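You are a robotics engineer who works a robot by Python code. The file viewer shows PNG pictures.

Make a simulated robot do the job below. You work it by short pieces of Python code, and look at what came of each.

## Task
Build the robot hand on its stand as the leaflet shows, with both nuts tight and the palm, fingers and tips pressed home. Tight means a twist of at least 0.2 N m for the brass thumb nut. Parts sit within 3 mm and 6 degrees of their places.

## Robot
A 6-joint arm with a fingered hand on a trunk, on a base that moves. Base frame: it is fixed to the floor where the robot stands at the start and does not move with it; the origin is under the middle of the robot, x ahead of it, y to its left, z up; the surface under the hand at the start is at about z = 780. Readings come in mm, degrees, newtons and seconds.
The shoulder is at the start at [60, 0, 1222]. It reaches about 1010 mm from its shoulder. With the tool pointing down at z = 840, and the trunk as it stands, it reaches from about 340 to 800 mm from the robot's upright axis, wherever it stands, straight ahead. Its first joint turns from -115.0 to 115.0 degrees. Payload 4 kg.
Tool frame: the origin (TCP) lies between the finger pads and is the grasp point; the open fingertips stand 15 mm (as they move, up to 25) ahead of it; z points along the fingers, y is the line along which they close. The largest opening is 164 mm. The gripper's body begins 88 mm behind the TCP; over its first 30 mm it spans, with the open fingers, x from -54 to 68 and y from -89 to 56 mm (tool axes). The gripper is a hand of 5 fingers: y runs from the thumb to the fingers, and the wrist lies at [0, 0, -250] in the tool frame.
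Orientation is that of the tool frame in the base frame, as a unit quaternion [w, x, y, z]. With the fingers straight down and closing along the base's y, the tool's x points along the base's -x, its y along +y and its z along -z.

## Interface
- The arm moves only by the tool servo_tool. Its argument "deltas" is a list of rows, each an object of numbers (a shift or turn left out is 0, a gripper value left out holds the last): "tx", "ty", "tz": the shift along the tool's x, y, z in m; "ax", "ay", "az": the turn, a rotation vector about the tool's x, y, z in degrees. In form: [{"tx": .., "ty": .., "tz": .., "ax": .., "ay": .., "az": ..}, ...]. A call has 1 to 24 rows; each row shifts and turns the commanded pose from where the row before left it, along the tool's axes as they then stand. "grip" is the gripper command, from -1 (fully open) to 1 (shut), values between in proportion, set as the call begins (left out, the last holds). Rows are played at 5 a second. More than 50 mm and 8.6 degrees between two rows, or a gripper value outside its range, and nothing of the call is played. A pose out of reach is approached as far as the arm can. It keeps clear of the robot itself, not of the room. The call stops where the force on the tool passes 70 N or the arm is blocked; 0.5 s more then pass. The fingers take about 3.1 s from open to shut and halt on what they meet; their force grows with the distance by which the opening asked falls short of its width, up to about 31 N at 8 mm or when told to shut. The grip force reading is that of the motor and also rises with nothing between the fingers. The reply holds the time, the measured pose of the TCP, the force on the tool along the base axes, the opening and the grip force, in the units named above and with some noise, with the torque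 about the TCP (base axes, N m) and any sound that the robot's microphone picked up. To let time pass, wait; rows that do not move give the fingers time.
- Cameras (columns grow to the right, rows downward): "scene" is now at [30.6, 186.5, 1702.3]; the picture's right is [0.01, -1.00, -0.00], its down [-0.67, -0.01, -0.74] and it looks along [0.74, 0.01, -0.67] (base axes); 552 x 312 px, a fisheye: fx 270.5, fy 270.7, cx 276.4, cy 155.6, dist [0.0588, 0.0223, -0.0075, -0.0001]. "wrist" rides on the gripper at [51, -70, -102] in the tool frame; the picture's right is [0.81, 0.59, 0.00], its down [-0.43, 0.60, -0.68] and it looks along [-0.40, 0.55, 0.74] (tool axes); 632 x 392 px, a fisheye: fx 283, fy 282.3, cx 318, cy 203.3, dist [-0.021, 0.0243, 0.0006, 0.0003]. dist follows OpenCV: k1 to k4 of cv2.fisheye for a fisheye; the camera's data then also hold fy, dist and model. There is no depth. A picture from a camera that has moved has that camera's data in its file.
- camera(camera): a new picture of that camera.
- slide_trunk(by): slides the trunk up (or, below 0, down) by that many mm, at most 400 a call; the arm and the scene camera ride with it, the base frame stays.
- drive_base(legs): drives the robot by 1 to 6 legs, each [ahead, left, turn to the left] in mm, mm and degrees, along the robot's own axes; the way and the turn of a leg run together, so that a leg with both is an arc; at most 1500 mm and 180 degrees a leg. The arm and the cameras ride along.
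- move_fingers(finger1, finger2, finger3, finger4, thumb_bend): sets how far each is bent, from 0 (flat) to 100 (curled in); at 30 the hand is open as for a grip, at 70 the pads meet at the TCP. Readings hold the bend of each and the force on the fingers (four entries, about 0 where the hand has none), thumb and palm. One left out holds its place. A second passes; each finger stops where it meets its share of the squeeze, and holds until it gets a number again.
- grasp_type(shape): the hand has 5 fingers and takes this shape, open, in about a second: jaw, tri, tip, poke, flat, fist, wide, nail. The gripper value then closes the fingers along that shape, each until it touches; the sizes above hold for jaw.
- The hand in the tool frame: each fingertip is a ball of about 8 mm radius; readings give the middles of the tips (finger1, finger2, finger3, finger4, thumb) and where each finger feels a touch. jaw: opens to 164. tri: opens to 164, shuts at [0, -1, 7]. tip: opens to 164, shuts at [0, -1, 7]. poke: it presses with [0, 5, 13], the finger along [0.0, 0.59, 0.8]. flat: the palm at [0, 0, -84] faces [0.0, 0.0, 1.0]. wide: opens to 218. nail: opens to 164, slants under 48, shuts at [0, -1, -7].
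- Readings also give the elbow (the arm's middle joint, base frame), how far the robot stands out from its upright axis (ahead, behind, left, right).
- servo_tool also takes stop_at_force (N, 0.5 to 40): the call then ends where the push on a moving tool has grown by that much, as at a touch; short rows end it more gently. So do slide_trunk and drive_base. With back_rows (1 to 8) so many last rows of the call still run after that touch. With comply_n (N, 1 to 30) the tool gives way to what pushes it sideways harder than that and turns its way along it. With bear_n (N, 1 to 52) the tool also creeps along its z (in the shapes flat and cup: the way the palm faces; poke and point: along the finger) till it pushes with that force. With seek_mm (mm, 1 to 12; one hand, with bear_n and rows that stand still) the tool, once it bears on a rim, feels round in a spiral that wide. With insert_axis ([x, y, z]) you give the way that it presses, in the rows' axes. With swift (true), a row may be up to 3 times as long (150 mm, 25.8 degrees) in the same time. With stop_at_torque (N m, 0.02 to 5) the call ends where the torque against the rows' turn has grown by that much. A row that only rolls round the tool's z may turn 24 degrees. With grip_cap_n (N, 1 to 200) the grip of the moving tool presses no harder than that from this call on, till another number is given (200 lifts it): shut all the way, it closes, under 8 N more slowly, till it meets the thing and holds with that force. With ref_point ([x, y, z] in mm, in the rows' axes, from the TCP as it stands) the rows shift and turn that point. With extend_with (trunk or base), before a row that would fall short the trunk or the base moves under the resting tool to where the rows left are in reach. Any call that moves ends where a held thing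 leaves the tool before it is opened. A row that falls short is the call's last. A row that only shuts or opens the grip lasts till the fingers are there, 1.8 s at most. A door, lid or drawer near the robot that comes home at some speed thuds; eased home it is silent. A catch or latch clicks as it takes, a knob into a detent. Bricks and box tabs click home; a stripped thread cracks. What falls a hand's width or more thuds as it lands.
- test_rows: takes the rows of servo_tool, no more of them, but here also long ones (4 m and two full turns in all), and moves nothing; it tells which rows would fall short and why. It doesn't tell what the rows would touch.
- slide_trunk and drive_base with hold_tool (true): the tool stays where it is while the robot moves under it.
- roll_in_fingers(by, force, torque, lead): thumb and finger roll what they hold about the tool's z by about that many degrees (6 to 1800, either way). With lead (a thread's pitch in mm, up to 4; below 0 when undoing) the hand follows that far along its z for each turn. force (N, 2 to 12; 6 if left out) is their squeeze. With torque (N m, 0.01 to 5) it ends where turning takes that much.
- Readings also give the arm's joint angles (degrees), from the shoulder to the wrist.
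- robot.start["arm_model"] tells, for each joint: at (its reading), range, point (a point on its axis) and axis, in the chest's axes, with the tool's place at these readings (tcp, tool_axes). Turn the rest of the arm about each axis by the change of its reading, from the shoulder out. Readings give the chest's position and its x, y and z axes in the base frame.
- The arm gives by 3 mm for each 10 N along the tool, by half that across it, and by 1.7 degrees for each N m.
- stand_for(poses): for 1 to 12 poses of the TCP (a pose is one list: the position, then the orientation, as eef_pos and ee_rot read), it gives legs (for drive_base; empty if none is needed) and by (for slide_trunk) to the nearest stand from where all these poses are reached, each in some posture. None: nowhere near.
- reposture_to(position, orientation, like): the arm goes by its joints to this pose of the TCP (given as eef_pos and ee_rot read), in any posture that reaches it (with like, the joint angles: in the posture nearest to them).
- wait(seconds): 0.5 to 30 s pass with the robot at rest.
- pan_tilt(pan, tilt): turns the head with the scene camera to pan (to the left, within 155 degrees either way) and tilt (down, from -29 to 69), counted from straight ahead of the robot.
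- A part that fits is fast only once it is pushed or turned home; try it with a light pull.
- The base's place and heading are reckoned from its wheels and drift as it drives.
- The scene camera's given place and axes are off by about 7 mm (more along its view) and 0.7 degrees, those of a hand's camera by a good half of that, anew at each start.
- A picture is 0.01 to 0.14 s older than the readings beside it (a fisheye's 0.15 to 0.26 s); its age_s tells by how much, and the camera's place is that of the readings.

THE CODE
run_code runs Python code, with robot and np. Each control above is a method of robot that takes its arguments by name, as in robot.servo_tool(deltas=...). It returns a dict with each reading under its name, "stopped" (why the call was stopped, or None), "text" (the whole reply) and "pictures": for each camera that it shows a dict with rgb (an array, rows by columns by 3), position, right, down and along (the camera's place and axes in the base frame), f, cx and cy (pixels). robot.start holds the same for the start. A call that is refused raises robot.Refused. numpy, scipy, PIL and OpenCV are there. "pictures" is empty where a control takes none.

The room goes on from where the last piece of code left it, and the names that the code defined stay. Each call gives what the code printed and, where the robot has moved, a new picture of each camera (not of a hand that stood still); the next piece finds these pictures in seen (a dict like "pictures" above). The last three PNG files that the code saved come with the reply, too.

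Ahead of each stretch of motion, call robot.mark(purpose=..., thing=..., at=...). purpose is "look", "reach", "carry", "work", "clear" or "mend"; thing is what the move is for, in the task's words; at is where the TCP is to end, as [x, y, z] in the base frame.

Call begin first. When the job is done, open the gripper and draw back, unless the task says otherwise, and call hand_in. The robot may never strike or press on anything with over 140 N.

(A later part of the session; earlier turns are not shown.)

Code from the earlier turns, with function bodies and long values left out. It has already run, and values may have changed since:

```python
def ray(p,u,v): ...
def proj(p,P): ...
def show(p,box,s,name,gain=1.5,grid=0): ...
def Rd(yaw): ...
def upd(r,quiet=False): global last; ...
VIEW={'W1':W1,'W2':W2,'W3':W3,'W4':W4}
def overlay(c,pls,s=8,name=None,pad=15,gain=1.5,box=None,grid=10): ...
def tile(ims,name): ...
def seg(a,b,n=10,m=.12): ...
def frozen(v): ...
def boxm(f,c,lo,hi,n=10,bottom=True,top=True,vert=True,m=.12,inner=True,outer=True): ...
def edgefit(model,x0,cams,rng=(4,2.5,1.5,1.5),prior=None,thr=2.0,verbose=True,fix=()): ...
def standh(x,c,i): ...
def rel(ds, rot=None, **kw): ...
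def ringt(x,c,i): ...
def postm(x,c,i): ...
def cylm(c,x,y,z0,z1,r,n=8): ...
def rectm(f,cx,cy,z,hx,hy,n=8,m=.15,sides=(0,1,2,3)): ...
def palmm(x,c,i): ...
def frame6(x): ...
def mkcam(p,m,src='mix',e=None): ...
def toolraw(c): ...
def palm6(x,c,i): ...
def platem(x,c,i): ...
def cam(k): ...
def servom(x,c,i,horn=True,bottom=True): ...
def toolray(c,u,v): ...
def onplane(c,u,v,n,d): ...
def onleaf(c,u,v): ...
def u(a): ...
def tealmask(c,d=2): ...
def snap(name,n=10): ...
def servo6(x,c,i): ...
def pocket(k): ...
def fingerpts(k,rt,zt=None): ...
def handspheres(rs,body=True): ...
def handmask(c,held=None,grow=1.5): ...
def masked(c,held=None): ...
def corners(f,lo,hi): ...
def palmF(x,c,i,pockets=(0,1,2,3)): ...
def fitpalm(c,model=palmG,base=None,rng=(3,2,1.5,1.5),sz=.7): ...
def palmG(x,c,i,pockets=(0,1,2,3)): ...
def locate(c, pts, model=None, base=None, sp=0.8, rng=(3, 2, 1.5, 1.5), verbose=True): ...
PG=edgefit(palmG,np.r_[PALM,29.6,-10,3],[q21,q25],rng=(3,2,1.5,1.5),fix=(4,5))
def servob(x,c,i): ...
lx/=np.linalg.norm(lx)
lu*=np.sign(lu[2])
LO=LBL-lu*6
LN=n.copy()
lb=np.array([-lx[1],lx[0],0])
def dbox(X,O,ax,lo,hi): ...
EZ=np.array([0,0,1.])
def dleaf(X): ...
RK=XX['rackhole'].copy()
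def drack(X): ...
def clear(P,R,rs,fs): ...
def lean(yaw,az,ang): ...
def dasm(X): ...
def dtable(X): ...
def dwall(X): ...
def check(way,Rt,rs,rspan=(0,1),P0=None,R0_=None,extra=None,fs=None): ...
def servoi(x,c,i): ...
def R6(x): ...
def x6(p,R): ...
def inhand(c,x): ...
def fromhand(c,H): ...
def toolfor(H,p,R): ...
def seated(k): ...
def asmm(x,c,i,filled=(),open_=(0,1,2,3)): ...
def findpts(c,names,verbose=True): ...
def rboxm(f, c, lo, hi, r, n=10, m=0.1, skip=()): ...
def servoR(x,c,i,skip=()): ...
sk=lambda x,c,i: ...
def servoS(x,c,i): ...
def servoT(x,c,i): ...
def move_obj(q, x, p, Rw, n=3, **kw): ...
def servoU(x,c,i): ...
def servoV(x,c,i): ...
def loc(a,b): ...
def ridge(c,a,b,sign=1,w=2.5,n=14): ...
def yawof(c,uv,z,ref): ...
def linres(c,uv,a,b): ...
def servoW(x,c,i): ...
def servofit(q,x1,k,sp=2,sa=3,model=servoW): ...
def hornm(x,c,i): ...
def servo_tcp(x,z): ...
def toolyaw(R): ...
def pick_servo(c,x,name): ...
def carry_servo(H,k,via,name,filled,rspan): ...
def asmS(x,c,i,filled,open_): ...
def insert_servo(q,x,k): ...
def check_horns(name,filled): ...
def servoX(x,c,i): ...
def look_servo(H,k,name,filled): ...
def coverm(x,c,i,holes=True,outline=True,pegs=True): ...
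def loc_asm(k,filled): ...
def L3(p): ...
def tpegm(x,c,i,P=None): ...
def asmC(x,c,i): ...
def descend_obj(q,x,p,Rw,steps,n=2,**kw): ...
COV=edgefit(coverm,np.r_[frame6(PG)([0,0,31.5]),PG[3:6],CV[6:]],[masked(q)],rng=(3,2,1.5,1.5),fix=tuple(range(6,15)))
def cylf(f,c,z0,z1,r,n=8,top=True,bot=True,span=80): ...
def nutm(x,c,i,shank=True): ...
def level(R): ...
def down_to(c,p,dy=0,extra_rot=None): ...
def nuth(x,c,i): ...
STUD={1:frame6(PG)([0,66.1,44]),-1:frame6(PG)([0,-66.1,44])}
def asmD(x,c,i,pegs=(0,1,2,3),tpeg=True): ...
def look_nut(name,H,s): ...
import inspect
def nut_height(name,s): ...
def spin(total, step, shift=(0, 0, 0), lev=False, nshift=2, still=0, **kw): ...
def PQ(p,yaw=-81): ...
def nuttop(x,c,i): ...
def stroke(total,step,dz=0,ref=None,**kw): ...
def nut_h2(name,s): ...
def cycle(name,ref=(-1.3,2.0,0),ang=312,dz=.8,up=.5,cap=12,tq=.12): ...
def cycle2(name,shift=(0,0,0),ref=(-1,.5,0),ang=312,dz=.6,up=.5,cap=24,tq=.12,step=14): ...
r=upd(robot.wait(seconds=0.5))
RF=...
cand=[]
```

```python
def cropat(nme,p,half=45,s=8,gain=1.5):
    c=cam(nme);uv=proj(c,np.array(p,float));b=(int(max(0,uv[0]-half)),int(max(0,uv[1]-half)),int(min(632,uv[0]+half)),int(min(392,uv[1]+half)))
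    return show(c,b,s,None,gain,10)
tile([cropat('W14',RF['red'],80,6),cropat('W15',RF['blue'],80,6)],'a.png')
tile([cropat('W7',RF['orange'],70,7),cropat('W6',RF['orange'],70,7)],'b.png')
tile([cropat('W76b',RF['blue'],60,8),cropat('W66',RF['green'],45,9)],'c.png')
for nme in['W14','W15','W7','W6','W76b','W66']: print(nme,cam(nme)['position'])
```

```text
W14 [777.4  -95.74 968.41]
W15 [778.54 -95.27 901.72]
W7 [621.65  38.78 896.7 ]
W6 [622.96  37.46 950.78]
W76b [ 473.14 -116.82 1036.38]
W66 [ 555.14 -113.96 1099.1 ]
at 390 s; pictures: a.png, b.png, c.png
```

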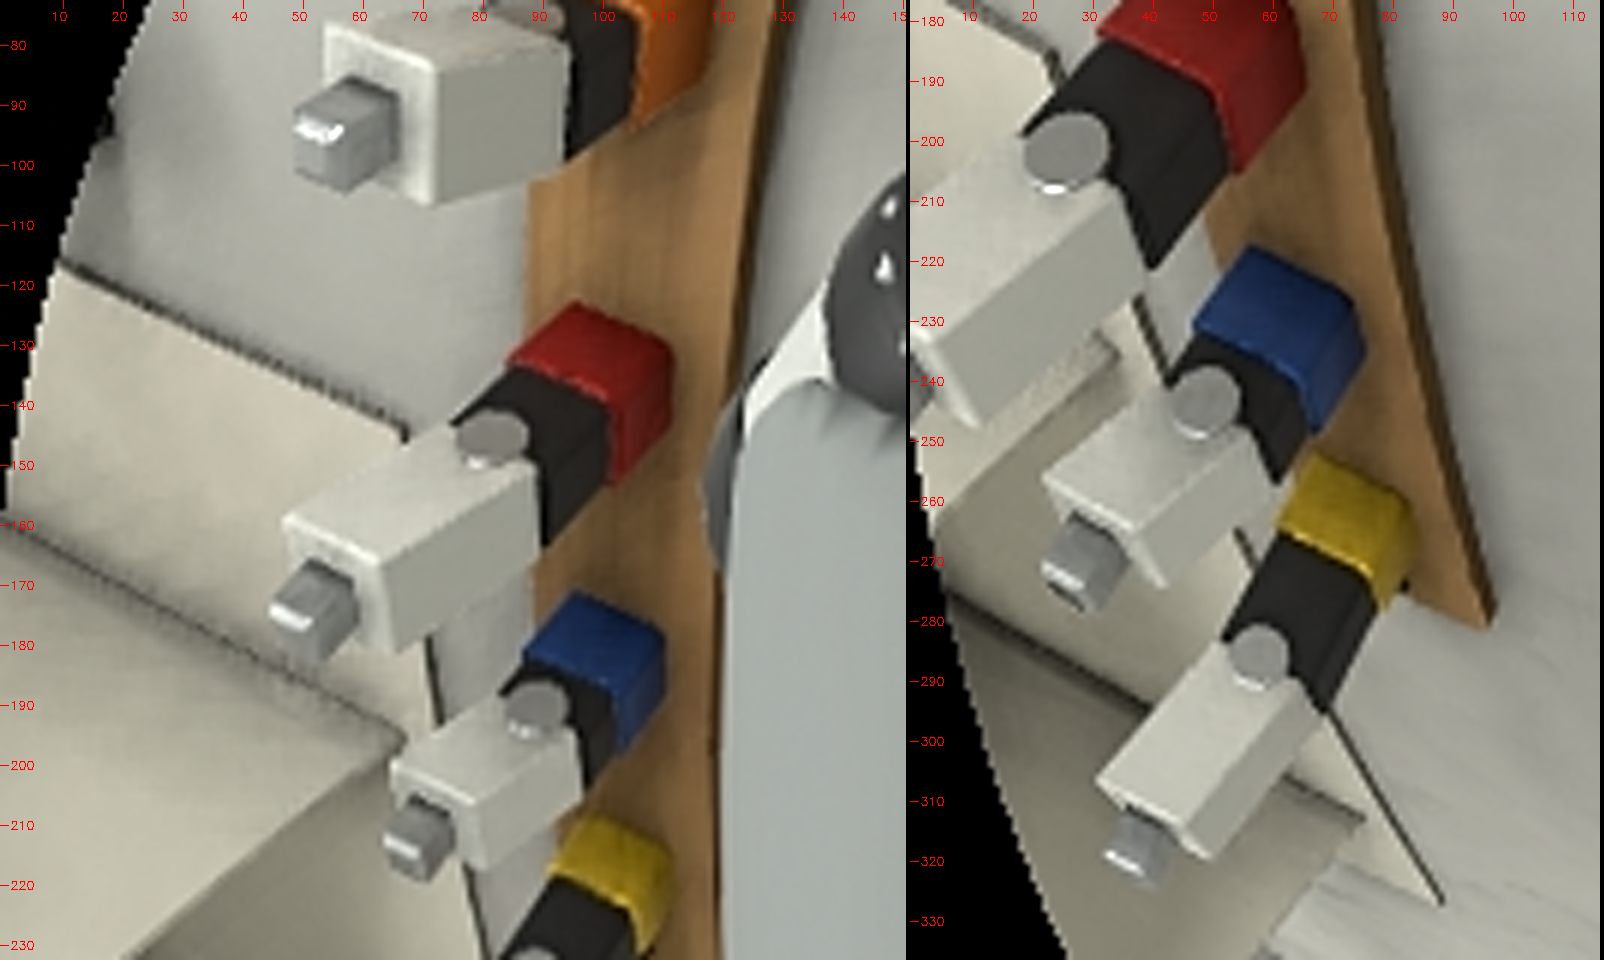

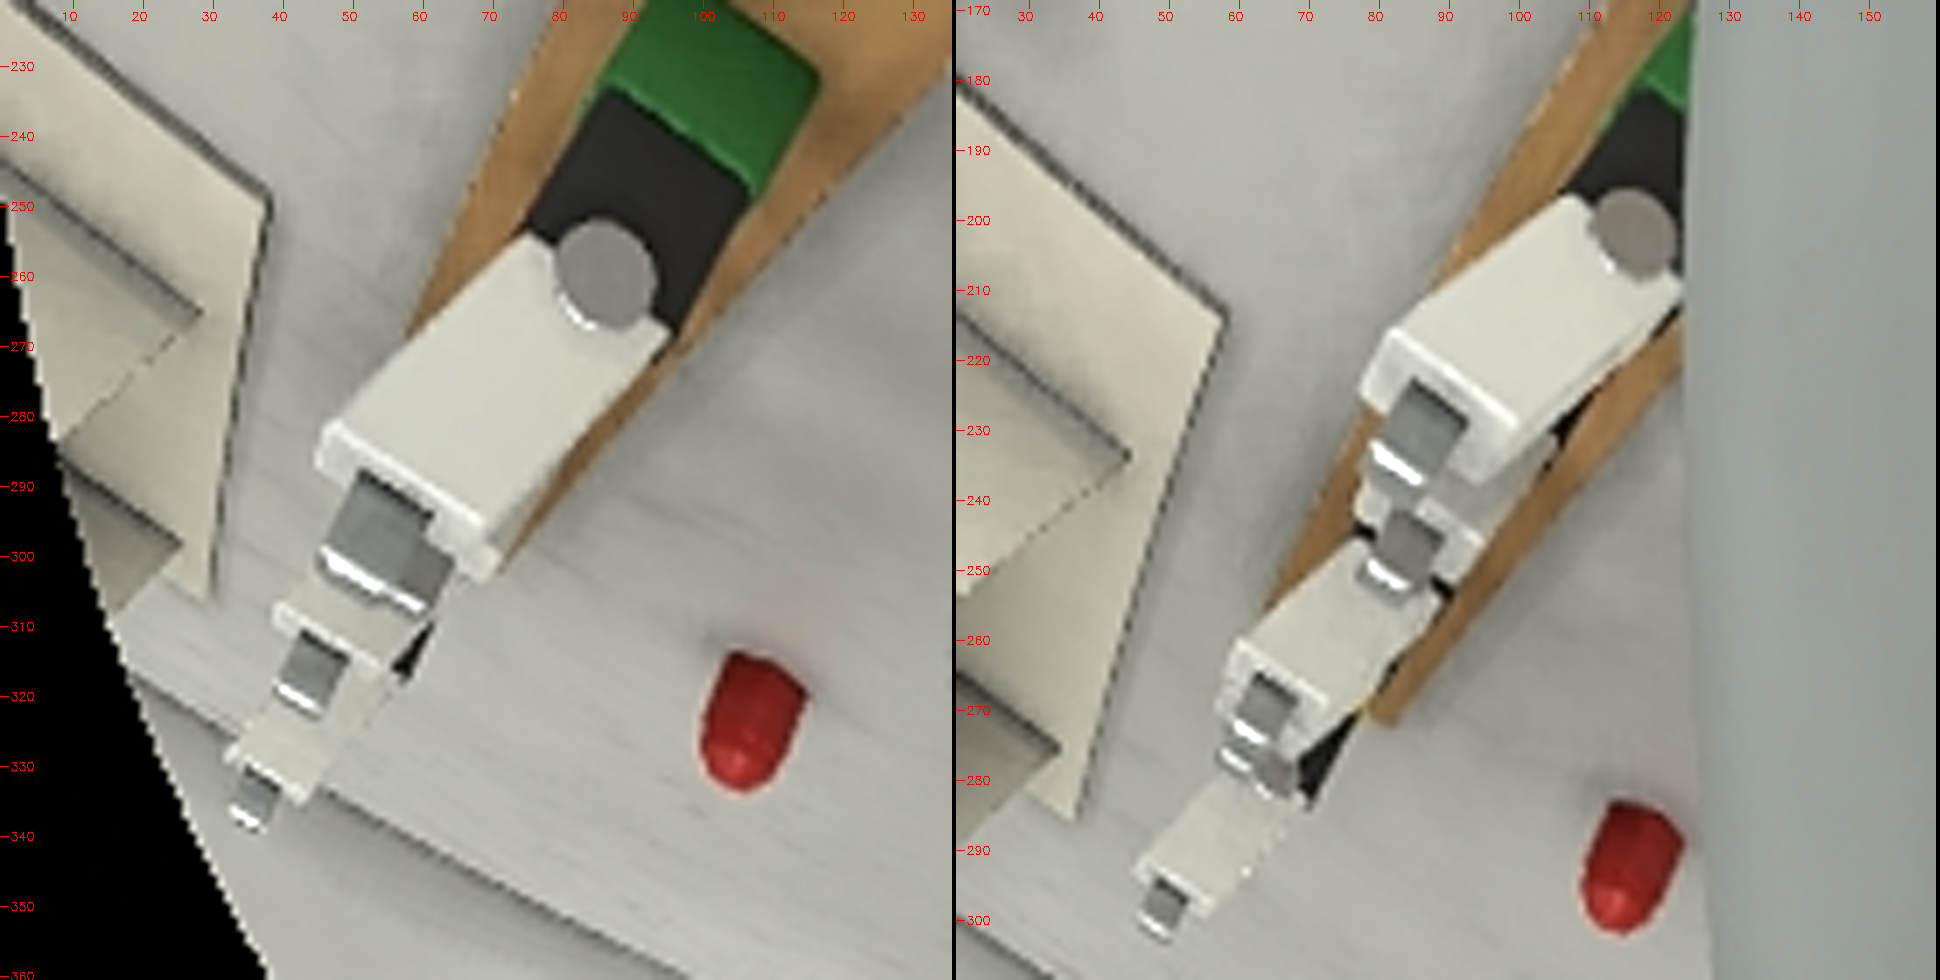

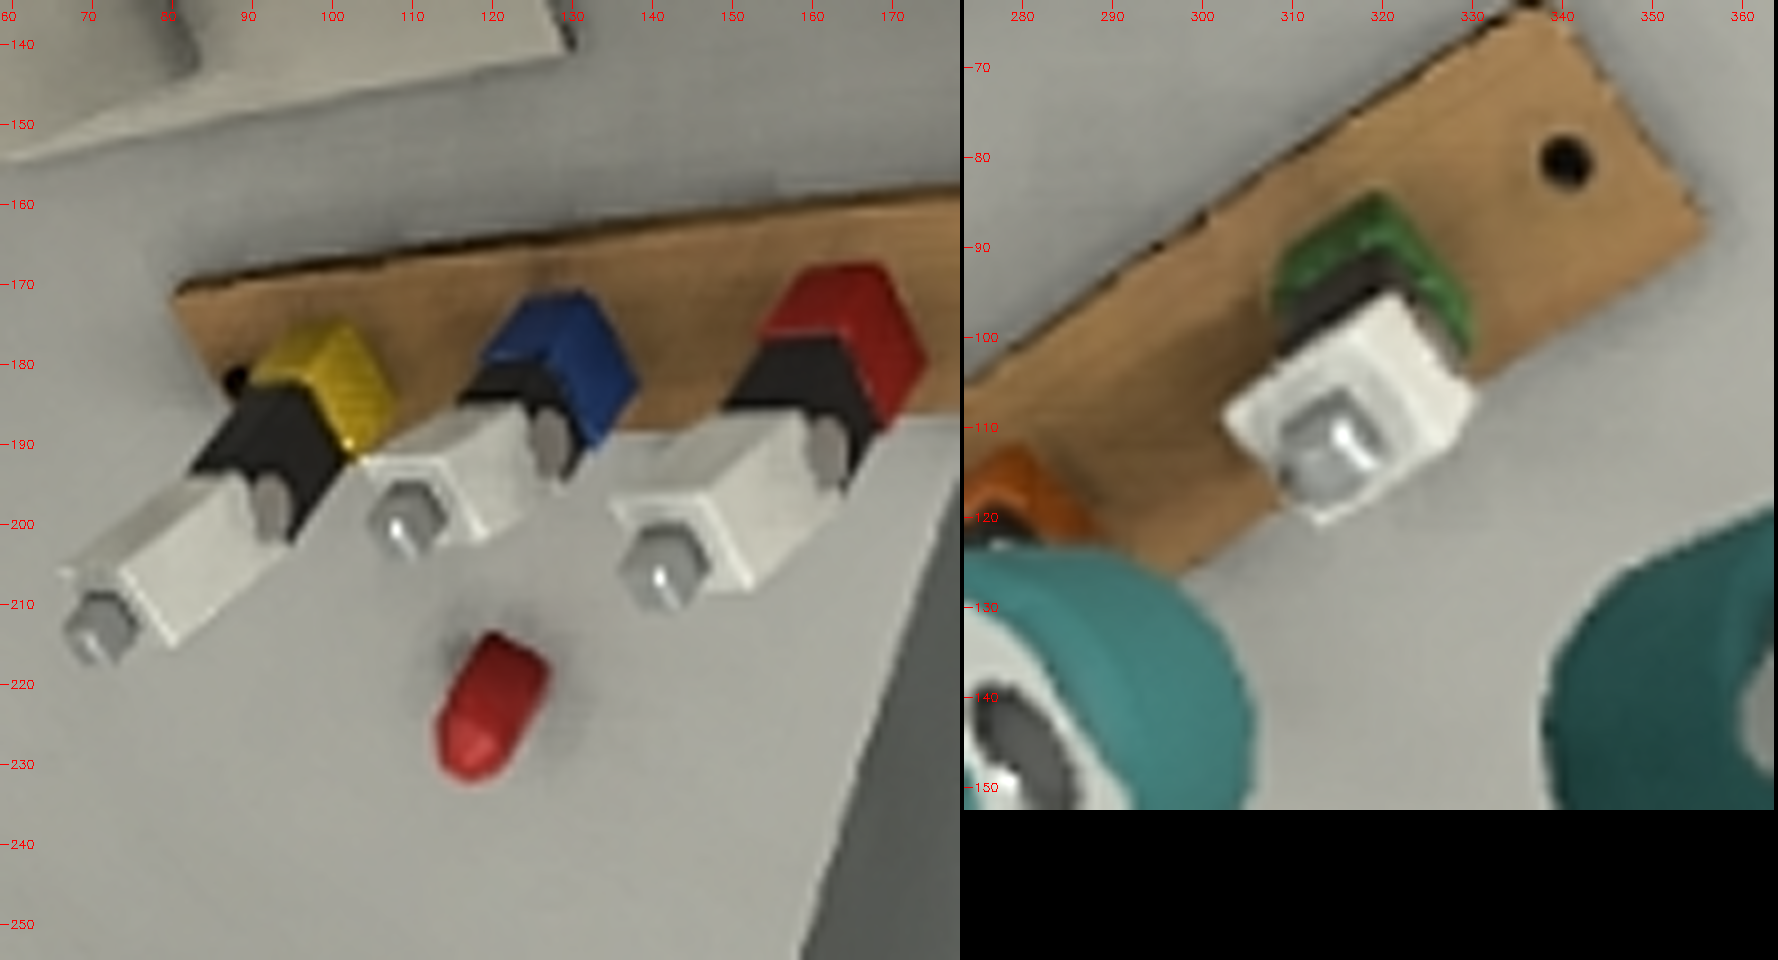

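```python
FR=frame6([*RK,9.1,0,0]);RR=R6([0,0,0,9.1,0,0])
def T3(obs):
    P=np.zeros((3,3));b=np.zeros(3);rs=[]
    for nme,uu,vv in obs:
        c=cam(nme);d=ray(c,uu,vv);d=d/np.linalg.norm(d);A=np.eye(3)-np.outer(d,d);P+=A;b+=A@c['position'];rs.append((A,c['position']))
    X=np.linalg.solve(P,b);return X,[round(float(np.linalg.norm(A@(X-p))),1) for A,p in rs]
for nm_,ob_ in dict(
 red_topFL=[('W14',47.3,159),('W76b',146,196.5),('W6',60,260)],
 red_topBL=[('W14',63,166.5),('W76b',152,208),('W6',72.5,269)],
 red_botFL=[('W14',96,122.7),('W76b',168.5,167.5)],
 red_botBL=[('W14',111.5,131),('W76b',174.5,179.5)],
 red_baseFL=[('W14',84.5,132.5),('W76b',164,175.5),('W15',31.5,181.5)],
 red_pin=[('W14',81.5,145.3),('W76b',162,191.3),('W15',26,201.5)],
 red_peg=[('W14',51,177),('W76b',140,208)],
 blue_botFL=[('W14',96,171),('W76b',131,171),('W15',56.5,217)],
 blue_pin=[('W14',89,190.7),('W76b',127.3,190),('W15',49,243.3)],
 blue_topFL=[('W14',65,199.5),('W76b',114.5,192),('W15',22.5,256)],
 blue_topBL=[('W14',78,205.5),('W76b',119.5,202),('W15',37,265)],
 yel_botFL=[('W14',100,208),('W76b',101,174.5),('W15',68.5,253)],
 yel_pin=[('W76b',92.5,198),('W15',58,286)],
 yel_topFL=[('W76b',74.5,206),('W15',31.5,306.5),('W6',46.5,291.5)],
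 gr_pin=[('W7',86,259.5),('W6',116.5,202)],
 gr_topFL=[('W7',46.5,281),('W6',81.5,215.5),('W66',321.5,95.5)],
 gr_topBL=[('W7',68.5,296),('W6',99.5,229),('W66',330.5,107)],
 gr_botFL=[('W7',94,217),('W66',319.7,84)],
).items():
    X,e=T3(ob_);print(nm_,RR.T@(X-RK),e)
```

```text
red_topFL [ -13.99 -137.71   60.07] [1.6, 1.7, 2.8]
red_topBL [   2.57 -137.63   60.17] [1.8, 1.7, 2.9]
red_botFL [  -5.56 -138.66    0.62] [0.1, 0.1]
red_botBL [  13.3  -138.01    1.39] [1.2, 1.2]
red_baseFL [  -5.9  -137.74   17.22] [0.8, 0.5, 0.3]
red_pin [   3.64 -136.11   33.85] [0.4, 0.1, 0.5]
red_peg [  -3.24 -146.01   67.77] [0.7, 0.7]
blue_botFL [  -6.07 -197.45    1.58] [0.8, 1.5, 1.1]
blue_pin [   4.11 -193.99   28.24] [0.5, 0.3, 0.8]
blue_topFL [ -10.75 -193.67   48.88] [0.4, 0.4, 0.7]
blue_topBL [   4.71 -194.14   49.02] [0.4, 0.7, 0.3]
yel_botFL [  -4.74 -256.34    1.8 ] [1.6, 1.6, 0.9]
yel_pin [   4.4  -251.39   40.63] [0.7, 0.7]
yel_topFL [ -12.78 -251.55   71.41] [2.3, 2.0, 3.3]
gr_pin [  0.06 -21.31  32.98] [0.1, 0.1]
gr_topFL [-16.65 -16.2   63.33] [0.6, 0.9, 0.8]
gr_topBL [ -0.63 -16.38  63.06] [1.1, 1.1, 2.0]
gr_botFL [-10.8  -22.37   1.12] [0.2, 0.2]
at 390 s; pictures: none, as the robot has not moved
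```

```python
def prism(f,c,h0,z0,o0,h1,z1,o1,n=8,m=.15,top=True,bot=True,inner=True,vin=False,vm=None):
    # rectangle half sizes h, offset o (x,y), heights z
    sg=[(-1,-1),(1,-1),(1,1),(-1,1)]
    A=[f([o0[0]+a*h0[0],o0[1]+b*h0[1],z0]) for a,b in sg];B=[f([o1[0]+a*h1[0],o1[1]+b*h1[1],z1]) for a,b in sg]
    vis=frozen([np.dot(c['position']-A[k],np.cross(A[(k+1)%4]-A[k],B[k]-A[k]))>0 for k in range(4)]);out=[]
    for k in range(4):
        j=(k+1)%4
        if top and ((vis[k] and inner) or (not vis[k] and top==2)): out.append((seg(B[k],B[j],n,m),0))
        if bot and vis[k]: out.append((seg(A[k],A[j],n,m),0))
        if vis[k]!=vis[k-1] or (vin and vis[k]):
            a,b=vm or (m,1-m);out.append((A[k]+np.linspace(a,b,n)[:,None]*(B[k]-A[k]),0))
    return out
# shared: base half, base height, black half, white hx, white hy, pin r, pin half length, peg half, peg height
FS=np.array([9.5,16,8.3,8,8,5,9.5,4.3,9.])
def fingm(f,c,S,z1,z2,s,parts='bkwpg'):
    o=[]
    if 'b' in parts: o+=prism(f,c,(S[0],S[0]),0,(0,0),(S[0],S[0]),S[1],(0,0),top=False,vm=(.1,.85))
    if 'k' in parts: o+=prism(f,c,(S[2],S[2]),S[1],(0,0),(S[2],S[2]),z1,(0,0),top=False,vm=(.3,.9))
    if 'w' in parts: o+=prism(f,c,(S[3],S[4]),z1,(0,0),(S[3],S[4]),z2,(-s,0),top=False,bot=False,vm=(.2,.92))
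    if 'p' in parts:
        sy=frozen(1 if np.dot(c['position']-f([0,0,0]),f([0,1,0])-f([0,0,0]))>0 else -1)
        vv=c['position']-f([0,0,z1]);good=frozen(abs(np.dot(vv,f([0,1,0])-f([0,0,0])))/np.linalg.norm(vv)>.25)
        a=np.linspace(np.pi*1.05,1.95*np.pi,10)
        if good: o.append((f(np.stack([S[5]*np.cos(a),a*0+sy*S[6],z1+S[5]*np.sin(a)],1)),0))
    if 'g' in parts: o+=prism(f,c,(S[7],S[7]),z2,(-s,0),(S[7],S[7]),z2+S[8]-1,(-s,0),n=6,top=False,m=.2)
    return o
NAMES=['green','orange','red','blue','yellow']
FP={'green':[33,63,8.],'orange':[28,52,8.],'red':[33,60,8.],'blue':[28,49,6.],'yellow':[39,71,8.]}
def rackframe(k,x0=(0,-30,58,9.1,.5)):
    O=frame6([*RK,x0[3],0,0])([x0[0],x0[1]-x0[2]*k,x0[4]]);return np.r_[O,x0[3]+(-90 if k==1 else 0),0,0]
SEE={'W14':[1,2,3,4],'W15':[2,3,4],'W76b':[2,3,4],'W66':[0],'W7':[0],'W6':[0]}
ims=[]
for nme,ks in SEE.items():
    c=cam(nme);pl=sum([fingm(frame6(rackframe(k)),c,FS,*FP[NAMES[k]]) for k in ks],[])
    ims.append(overlay(c,pl,5,pad=8,grid=20))
tile(ims[:3],'a.png');tile(ims[3:],'b.png')
```

```text
at 390 s; pictures: a.png, b.png
```

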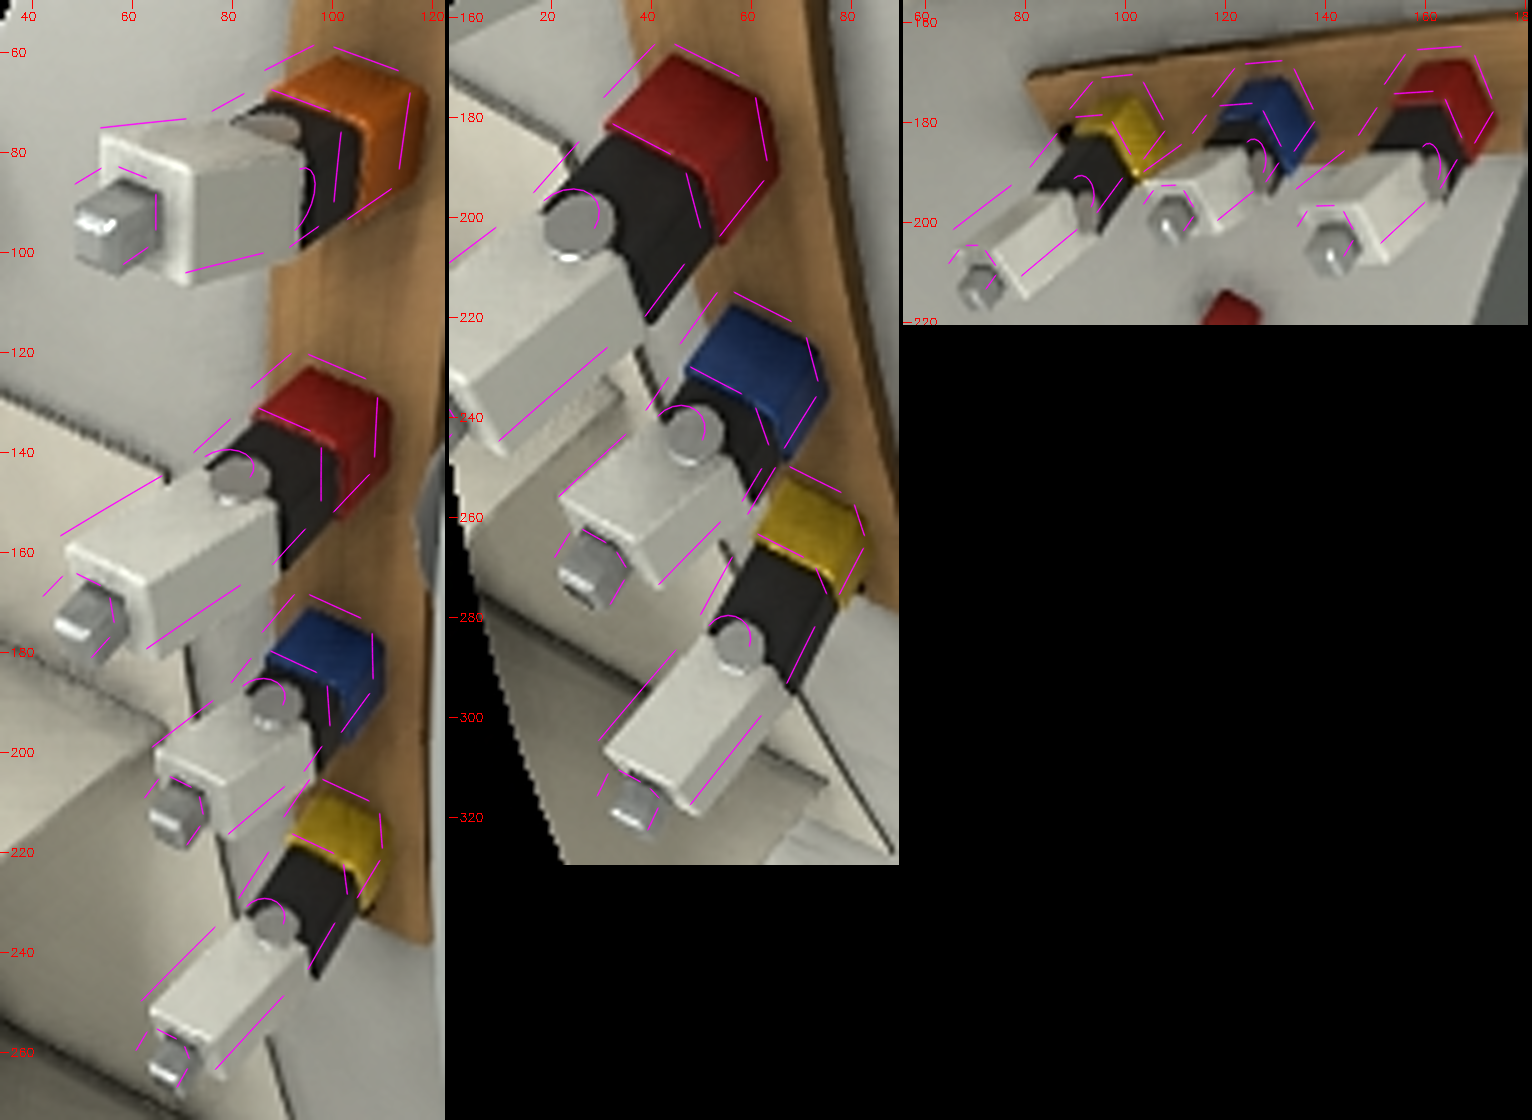

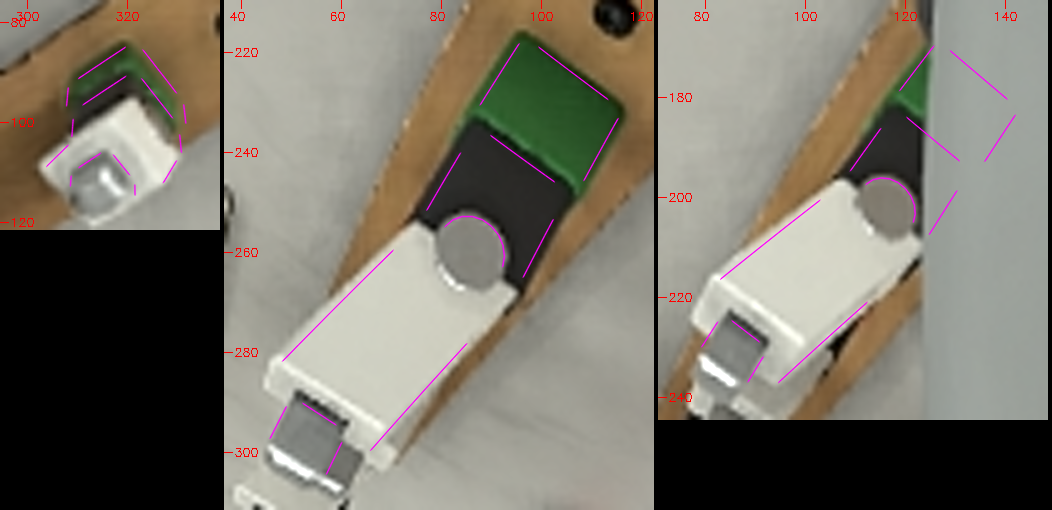

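```python
def rackframe(k,x0=(0,-30,58,9.1,.5)):
    O=frame6([*RK,x0[3],0,0])([x0[0],x0[1]-x0[2]*k,x0[4]]);return np.r_[O,x0[3],0,0]
SEE={'W14':[1,2,3,4],'W15':[2,3,4],'W76b':[2,3,4],'W66':[0],'W7':[0]}
cs=[cam(k) for k in SEE]
for c in cs: c.pop('mask',None)
x0=np.r_[0,-30,58,9.1,.5,FS,np.ravel([FP[k] for k in NAMES]),[-2.5,0,0],[-2,0,0],[-3,0,0],[0,0,0],[-.5,0,0]]
def rackm(x,c,i):
    ks=list(SEE.values())[i];d=x[29+3*i:32+3*i];o=[]
    for k in ks:
        xf=rackframe(k,x[:5]);xf[:3]-=d;o+=fingm(frame6(xf),c,x[5:14],*x[14+3*k:17+3*k])
    return o
xr=edgefit(rackm,x0,cs,rng=(4,3,2,1.5,1.5),fix=(4,),prior=lambda y:np.r_[y[29:]/2.,(y[3]-9.1)/.3,(y[5:14]-FS)/2],verbose=False)
print(xr[:5],xr[5:14],xr[14:29].reshape(5,3),xr[29:].reshape(-1,3),sep='\n')
ims=[overlay(c,rackm(xr,c,i),5 if i<2 else 7,pad=8,grid=20) for i,c in enumerate(cs)]
tile(ims[:3],'a.png');tile(ims[3:],'b.png')
```

```text
[  1.22 -29.67  58.91   9.18   0.5 ]
[ 9.17 15.45  8.27  8.36  8.96  5.93 10.19  3.89  9.  ]
[[34.33 60.08  7.18]
 [28.51 51.49  9.57]
 [33.08 58.59  8.5 ]
 [26.88 47.3   8.22]
 [39.32 69.3   8.03]]
[[-0.63  0.85  0.95]
 [-0.18  0.01  0.08]
 [-5.16 -0.64  0.42]
 [ 2.01  1.39 -0.04]
 [ 3.47 -8.92 -3.8 ]]
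at 390 s; pictures: a.png, b.png
```

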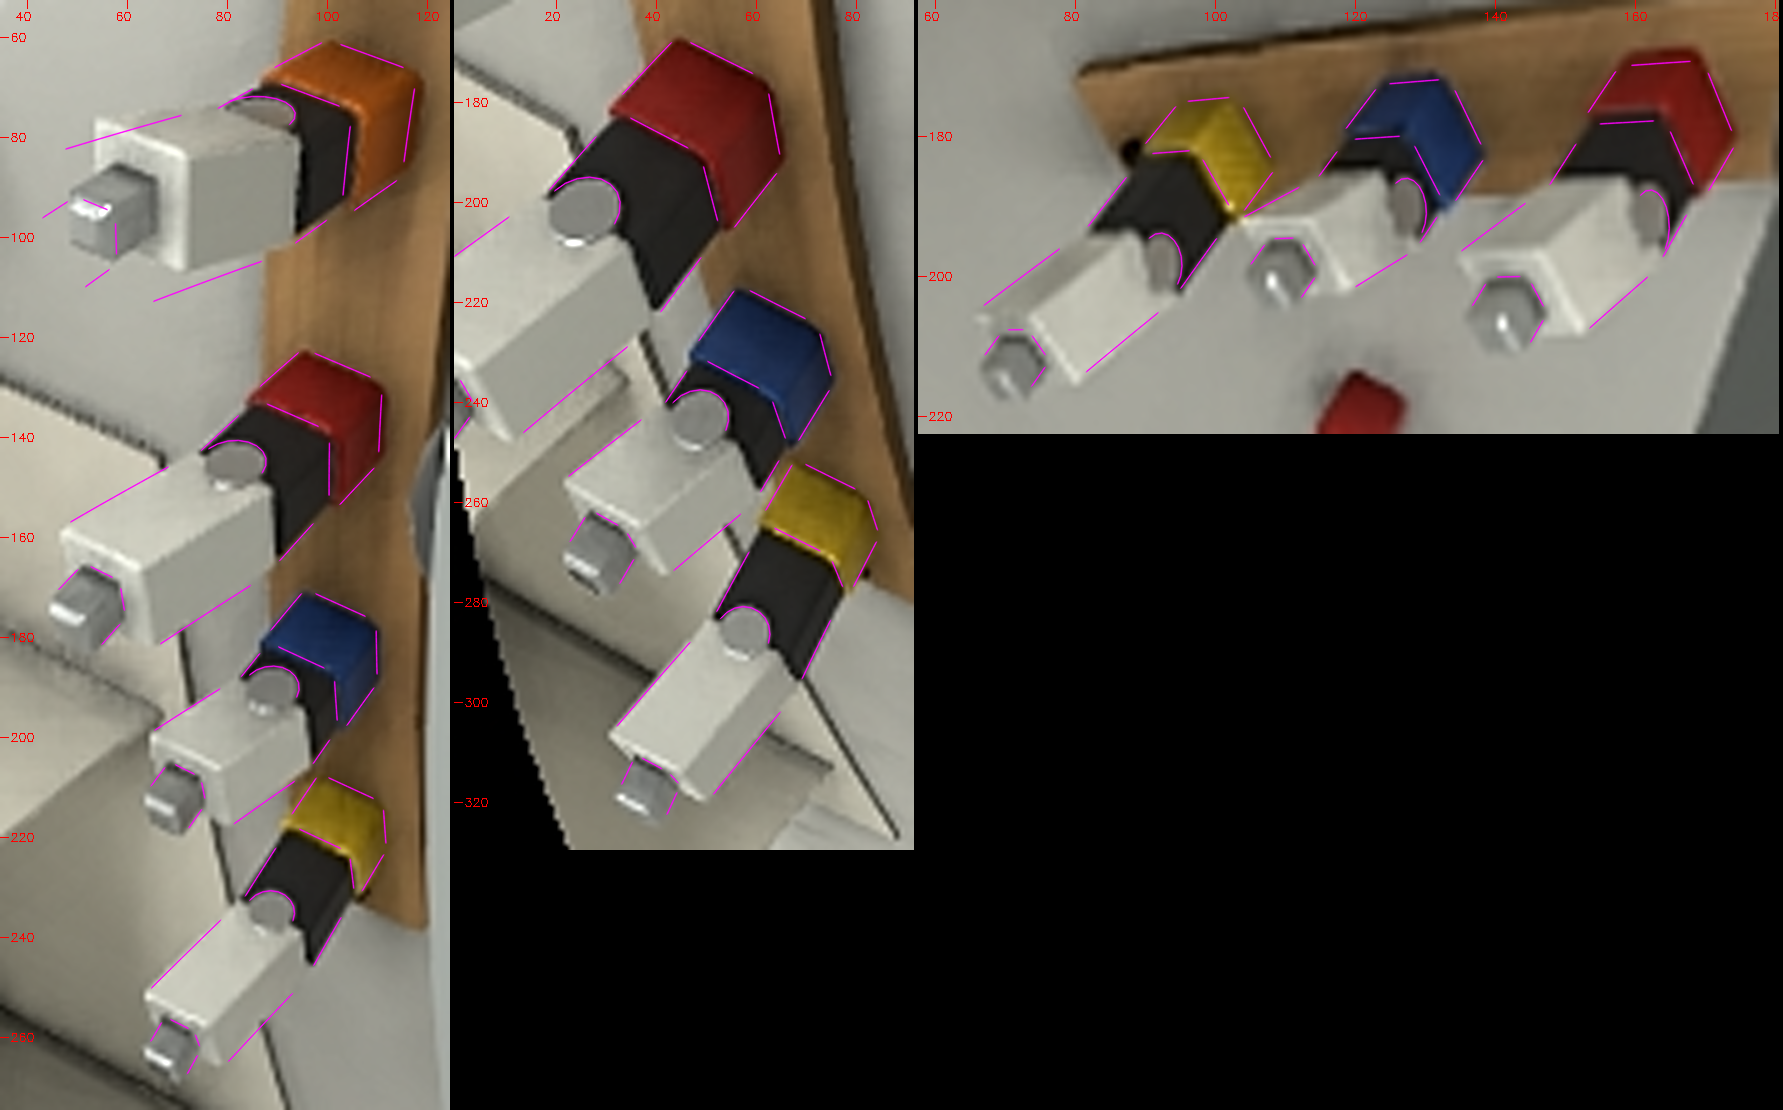

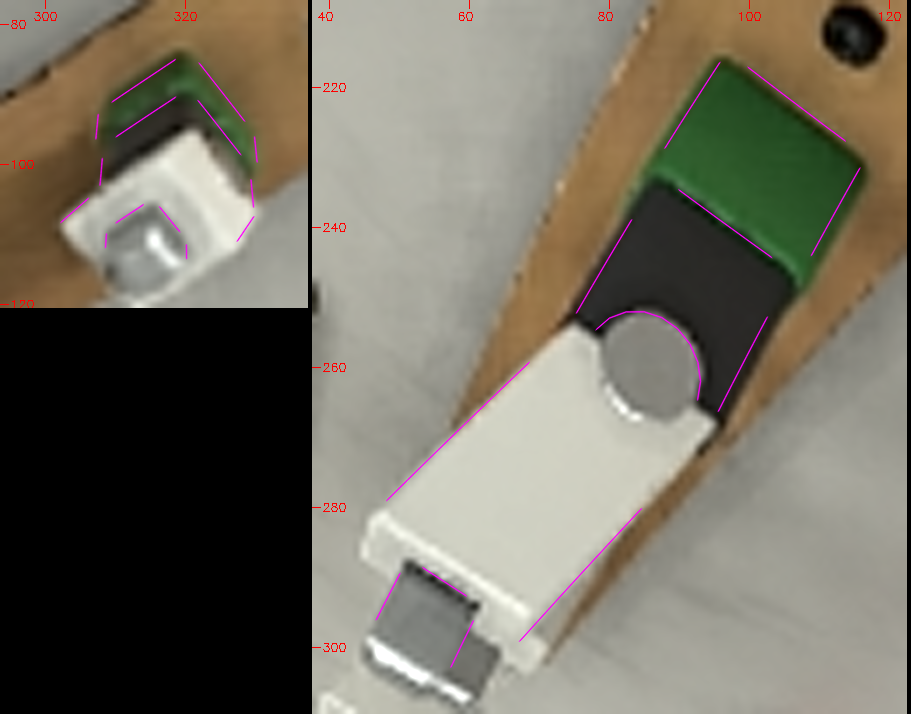

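```python
FS=np.array([10,16,9,8.5,8.5,6,10,4,9.])
FP={'green':[34,61.5,8.],'orange':[28.5,51.5,8.],'red':[33,59,8.],'blue':[27.5,48,8.],'yellow':[39,70,8.]}
RX=[1.0,-29.7,58.7,9.15,.5]
FPOS={k:rackframe(i,RX) for i,k in enumerate(NAMES)}   # where each finger stands now
PEG={k:np.r_[frame6(COV[:6])([0,y,0])[:2],910.6,9.05,0,0] for k,y in dict(red=37.5,yellow=12.5,green=-12.5,blue=-37.5).items()}
PEG['orange']=np.r_[frame6(PG)([-42.8,45,-6.3]),9.1,0,0]
TIPON=set()
def dfinger(X,k,x):
    O=np.array(x[:3]);ax=[u(x[3]),u(x[3]+90),EZ];z1,z2,s=FP[k];dv=np.array([0,1.]) if k=='orange' else np.array([-1.,0])
    d=np.minimum(dbox(X,O,ax,[-10,-10,0],[10,10,16]),dbox(X,O,ax,[-9,-9,0],[9,9,z1]));d=np.minimum(d,dbox(X,O,ax,[-5,-10.2,z1-5],[5,10.2,z1+5]))
    for t in np.linspace(0,1,9)[:-1]:
        o=dv*s*(t+1/16);d=np.minimum(d,dbox(X,O,ax,[o[0]-8.5,o[1]-8.5,z1+(z2-z1)*t],[o[0]+8.5,o[1]+8.5,z1+(z2-z1)*(t+1/8)]))
    o=dv*s;h=(8.5,26) if k in TIPON else (4,9.5)
    return np.minimum(d,dbox(X,O,ax,[o[0]-h[0],o[1]-h[0],z2],[o[0]+h[0],o[1]+h[0],z2+h[1]]))
def dothers(skip): return lambda X: np.min([dfinger(X,k,x) for k,x in FPOS.items() if k!=skip],0)
def dcyl(X,p,r,z0,z1):
    a=np.maximum(np.linalg.norm(X[:,:2]-np.array(p[:2]),axis=1)-r,0);b=np.maximum(np.maximum(z0-X[:,2],X[:,2]-z1),0);return np.hypot(a,b)
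def dasm2(X):
    O=np.array(PG[:3]);ax=[u(PG[3]),u(PG[3]+90),EZ]
    d=dbox(X,O,ax,[-26,-76,-30],[26,76,0]);d=np.minimum(d,dbox(X,O,ax,[-60,29,-27],[-20,61,-6.3]));d=np.minimum(d,dbox(X,O,ax,[-56,-76,-100],[56,76,-84]))
    d=np.minimum(d,dbox(X,O,ax,[-25.1,-75.6,28.5],[25.1,75.6,33.3]));d=np.minimum(d,dbox(X,O,ax,[-14,-52,-90],[14,52,30]))
    for s in(1,-1): d=np.minimum(d,dcyl(X,STUD[s],12.3,922,935))
    for k in('red','yellow','green','blue'): d=np.minimum(d,dcyl(X,PEG[k],6,910,921))
    return d
def drack2(X): return dbox(X,RK*[1,1,0],[u(9.15),u(-80.85),EZ],[-18,-10,770],[18,305,787])
def FSET(skip): return dict(leaf=dleaf,rack=drack2,asm=dasm2,fing=dothers(skip),table=dtable,wall=dwall)
def clr(P,R,rs,fs):
    S=handspheres(rs);X=np.array(P)+S[:,:3]@R.T;out={}
    for k,f in fs.items():
        v=f(X)-S[:,3];j=v.argmin();out[k]=(round(float(v[j]),1),int(j//21) if j<105 else 'body')
    return out
GH={'blue':23,'green':26,'yellow':28,'red':26}
keep=dict(FPOS)
for k in['blue','green','yellow','red']:
    for rs in([118,34,34,118,34],[118,18.3,18.3,118,15],[90,18.3,18.3,90,15]):
        print(k,'rack',rs[:2],clr(FPOS[k][:3]+[0,0,GH[k]+6.3],Rd(-80.9),rs,FSET(k)))
    for rs in([118,32,32,118,32],[118,18.3,18.3,118,15]):
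        print(k,'cover',rs[:2],clr(PEG[k][:3]+[0,0,GH[k]+6.3],Rd(-80.9),rs,dict(asm=dasm2,fing=dothers(k))))
    FPOS[k]=PEG[k]
FPOS=keep;print(FPOS,PEG)
```

```text
blue rack [118, 34] {'leaf': (7.6, 3), 'rack': (16.6, 2), 'asm': (124.6, 0), 'fing': (6.9, 3), 'table': (20.8, 1), 'wall': (261.7, 2)}
blue rack [118, 18.3] {'leaf': (7.6, 3), 'rack': (13.6, 4), 'asm': (124.6, 0), 'fing': (6.9, 3), 'table': (20.1, 4), 'wall': (267.5, 2)}
blue rack [90, 18.3] {'leaf': (15.1, 3), 'rack': (13.6, 4), 'asm': (147.8, 0), 'fing': (-3.1, 3), 'table': (19.8, 0), 'wall': (267.5, 2)}
blue cover [118, 32] {'asm': (6.3, 2), 'fing': (114.0, 2)}
blue cover [118, 18.3] {'asm': (1.9, 2), 'fing': (121.8, 2)}
green rack [118, 34] {'leaf': (56.4, 3), 'rack': (19.3, 2), 'asm': (-5.3, 'body'), 'fing': (8.8, 3), 'table': (23.8, 1), 'wall': (262.2, 2)}
green rack [118, 18.3] {'leaf': (56.4, 3), 'rack': (16.6, 4), 'asm': (-5.3, 'body'), 'fing': (8.8, 3), 'table': (23.1, 4), 'wall': (268.0, 2)}
green rack [90, 18.3] {'leaf': (70.7, 3), 'rack': (16.6, 4), 'asm': (-5.3, 'body'), 'fing': (14.7, 3), 'table': (22.8, 0), 'wall': (268.0, 2)}
green cover [118, 32] {'asm': (17.0, 1), 'fing': (7.9, 2)}
green cover [118, 18.3] {'asm': (8.7, 4), 'fing': (-1.2, 2)}
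yellow rack [118, 34] {'leaf': (-12.0, 4), 'rack': (21.2, 2), 'asm': (181.5, 0), 'fing': (8.8, 0), 'table': (25.8, 1), 'wall': (261.6, 2)}
yellow rack [118, 18.3] {'leaf': (-6.0, 4), 'rack': (18.6, 4), 'asm': (181.5, 0), 'fing': (8.8, 0), 'table': (25.1, 4), 'wall': (267.4, 2)}
yellow rack [90, 18.3] {'leaf': (-6.0, 4), 'rack': (18.6, 4), 'asm': (206.7, 0), 'fing': (20.2, 0), 'table': (24.8, 0), 'wall': (267.4, 2)}
yellow cover [118, 32] {'asm': (18.3, 1), 'fing': (7.9, 2)}
yellow cover [118, 18.3] {'asm': (10.4, 4), 'fing': (-1.2, 2)}
red rack [118, 34] {'leaf': (9.1, 3), 'rack': (19.3, 2), 'asm': (68.6, 0), 'fing': (22.9, 0), 'table': (23.8, 1), 'wall': (261.9, 2)}
red rack [118, 18.3] {'leaf': (9.1, 3), 'rack': (16.6, 4), 'asm': (68.6, 0), 'fing': (22.9, 0), 'table': (23.1, 4), 'wall': (267.7, 2)}
red rack [90, 18.3] {'leaf': (16.7, 3), 'rack': (16.6, 4), 'asm': (90.2, 0), 'fing': (7.5, 0), 'table': (22.8, 0), 'wall': (267.7, 2)}
red cover [118, 32] {'asm': (6.5, 1), 'fing': (7.9, 2)}
red cover [118, 18.3] {'asm': (1.9, 1), 'fing': (-1.2, 2)}
{'green': array([ 662.25, -165.13,  787.03,    9.15,    0.  ,    0.  ]), 'orange': array([ 671.58, -223.08,  787.03,    9.15,    0.  ,    0.  ]), 'red': array([ 680.92, -281.03,  787.03,    9.15,    0.  ,    0.  ]), 'blue': array([ 690.25, -338.98,  787.03,    9.15,    0.  ,    0.  ]), 'yellow': array([ 699.58, -396.94,  787.03,    9.15,    0.  ,    0.  ])} {'red': array([544.28,  -2.83, 910.6 ,   9.05,   0.  ,   0.  ]), 'yellow': array([548.19, -27.52, 910.6 ,   9.05,   0.  ,   0.  ]), 'green': array([552.11, -52.22, 910.6 ,   9.05,   0.  ,   0.  ]), 'blue': array([556.02, -76.91, 910.6 ,   9.05,   0.  ,   0.  ]), 'orange': array([500.86,  -2.37, 870.98,   9.1 ,   0.  ,   0.  ])}
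at 390 s; pictures: none, as the robot has not moved
```

```python
print(LO,lx,lu,LN,lb,[((FPOS[k][:3]-LO)@lx,(FPOS[k][:3]-LO)@lb) for k in('red','blue','yellow')])
def LP(a,b,z): return LO*[1,1,0]+lx*a+lb*b+EZ*z
def lw():
    o=[seg(LP(0,0,782),LP(0,198,782),20,0),seg(LP(0,198,782),LP(420,198,782),20,0),seg(LO,LO+lu*305,20,0)]
    for h in(40,120,200): o+=[seg(LP(55,198-(h-40)*.25,782+h),LP(365,198-(h-40)*.25,782+h),20,0),seg(LP(55,(h-40)*.58,782+h),LP(55,198-(h-40)*.25,782+h),20,0)]
    return o
tile([overlay(cam('W71'),lw(),4,box=(440,0,632,280),gain=1.6,grid=20),overlay(cam('W66'),lw(),3.5,box=(20,20,240,340),gain=1.6,grid=20)],'a.png')
tile([overlay(cam('W14'),lw(),3.5,box=(0,60,140,380),gain=1.6,grid=20),overlay(cam('W7'),lw(),4,box=(0,100,140,380),gain=1.6,grid=20),overlay(cam('W76b'),lw(),4,box=(0,0,180,280),gain=1.6,grid=20)],'b.png')
```

```text
[ 440.21 -360.09  781.47] [ 0.16 -0.99  0.  ] [0.49 0.08 0.87] [-0.85 -0.14  0.5 ] [0.99 0.16 0.  ] [(np.float64(-39.198810530444085), np.float64(250.3091159970527)), (np.float64(19.501033998129625), np.float64(250.1740148450455)), (np.float64(78.2008785267033), np.float64(250.03891369303818))]
at 390 s; pictures: a.png, b.png
```

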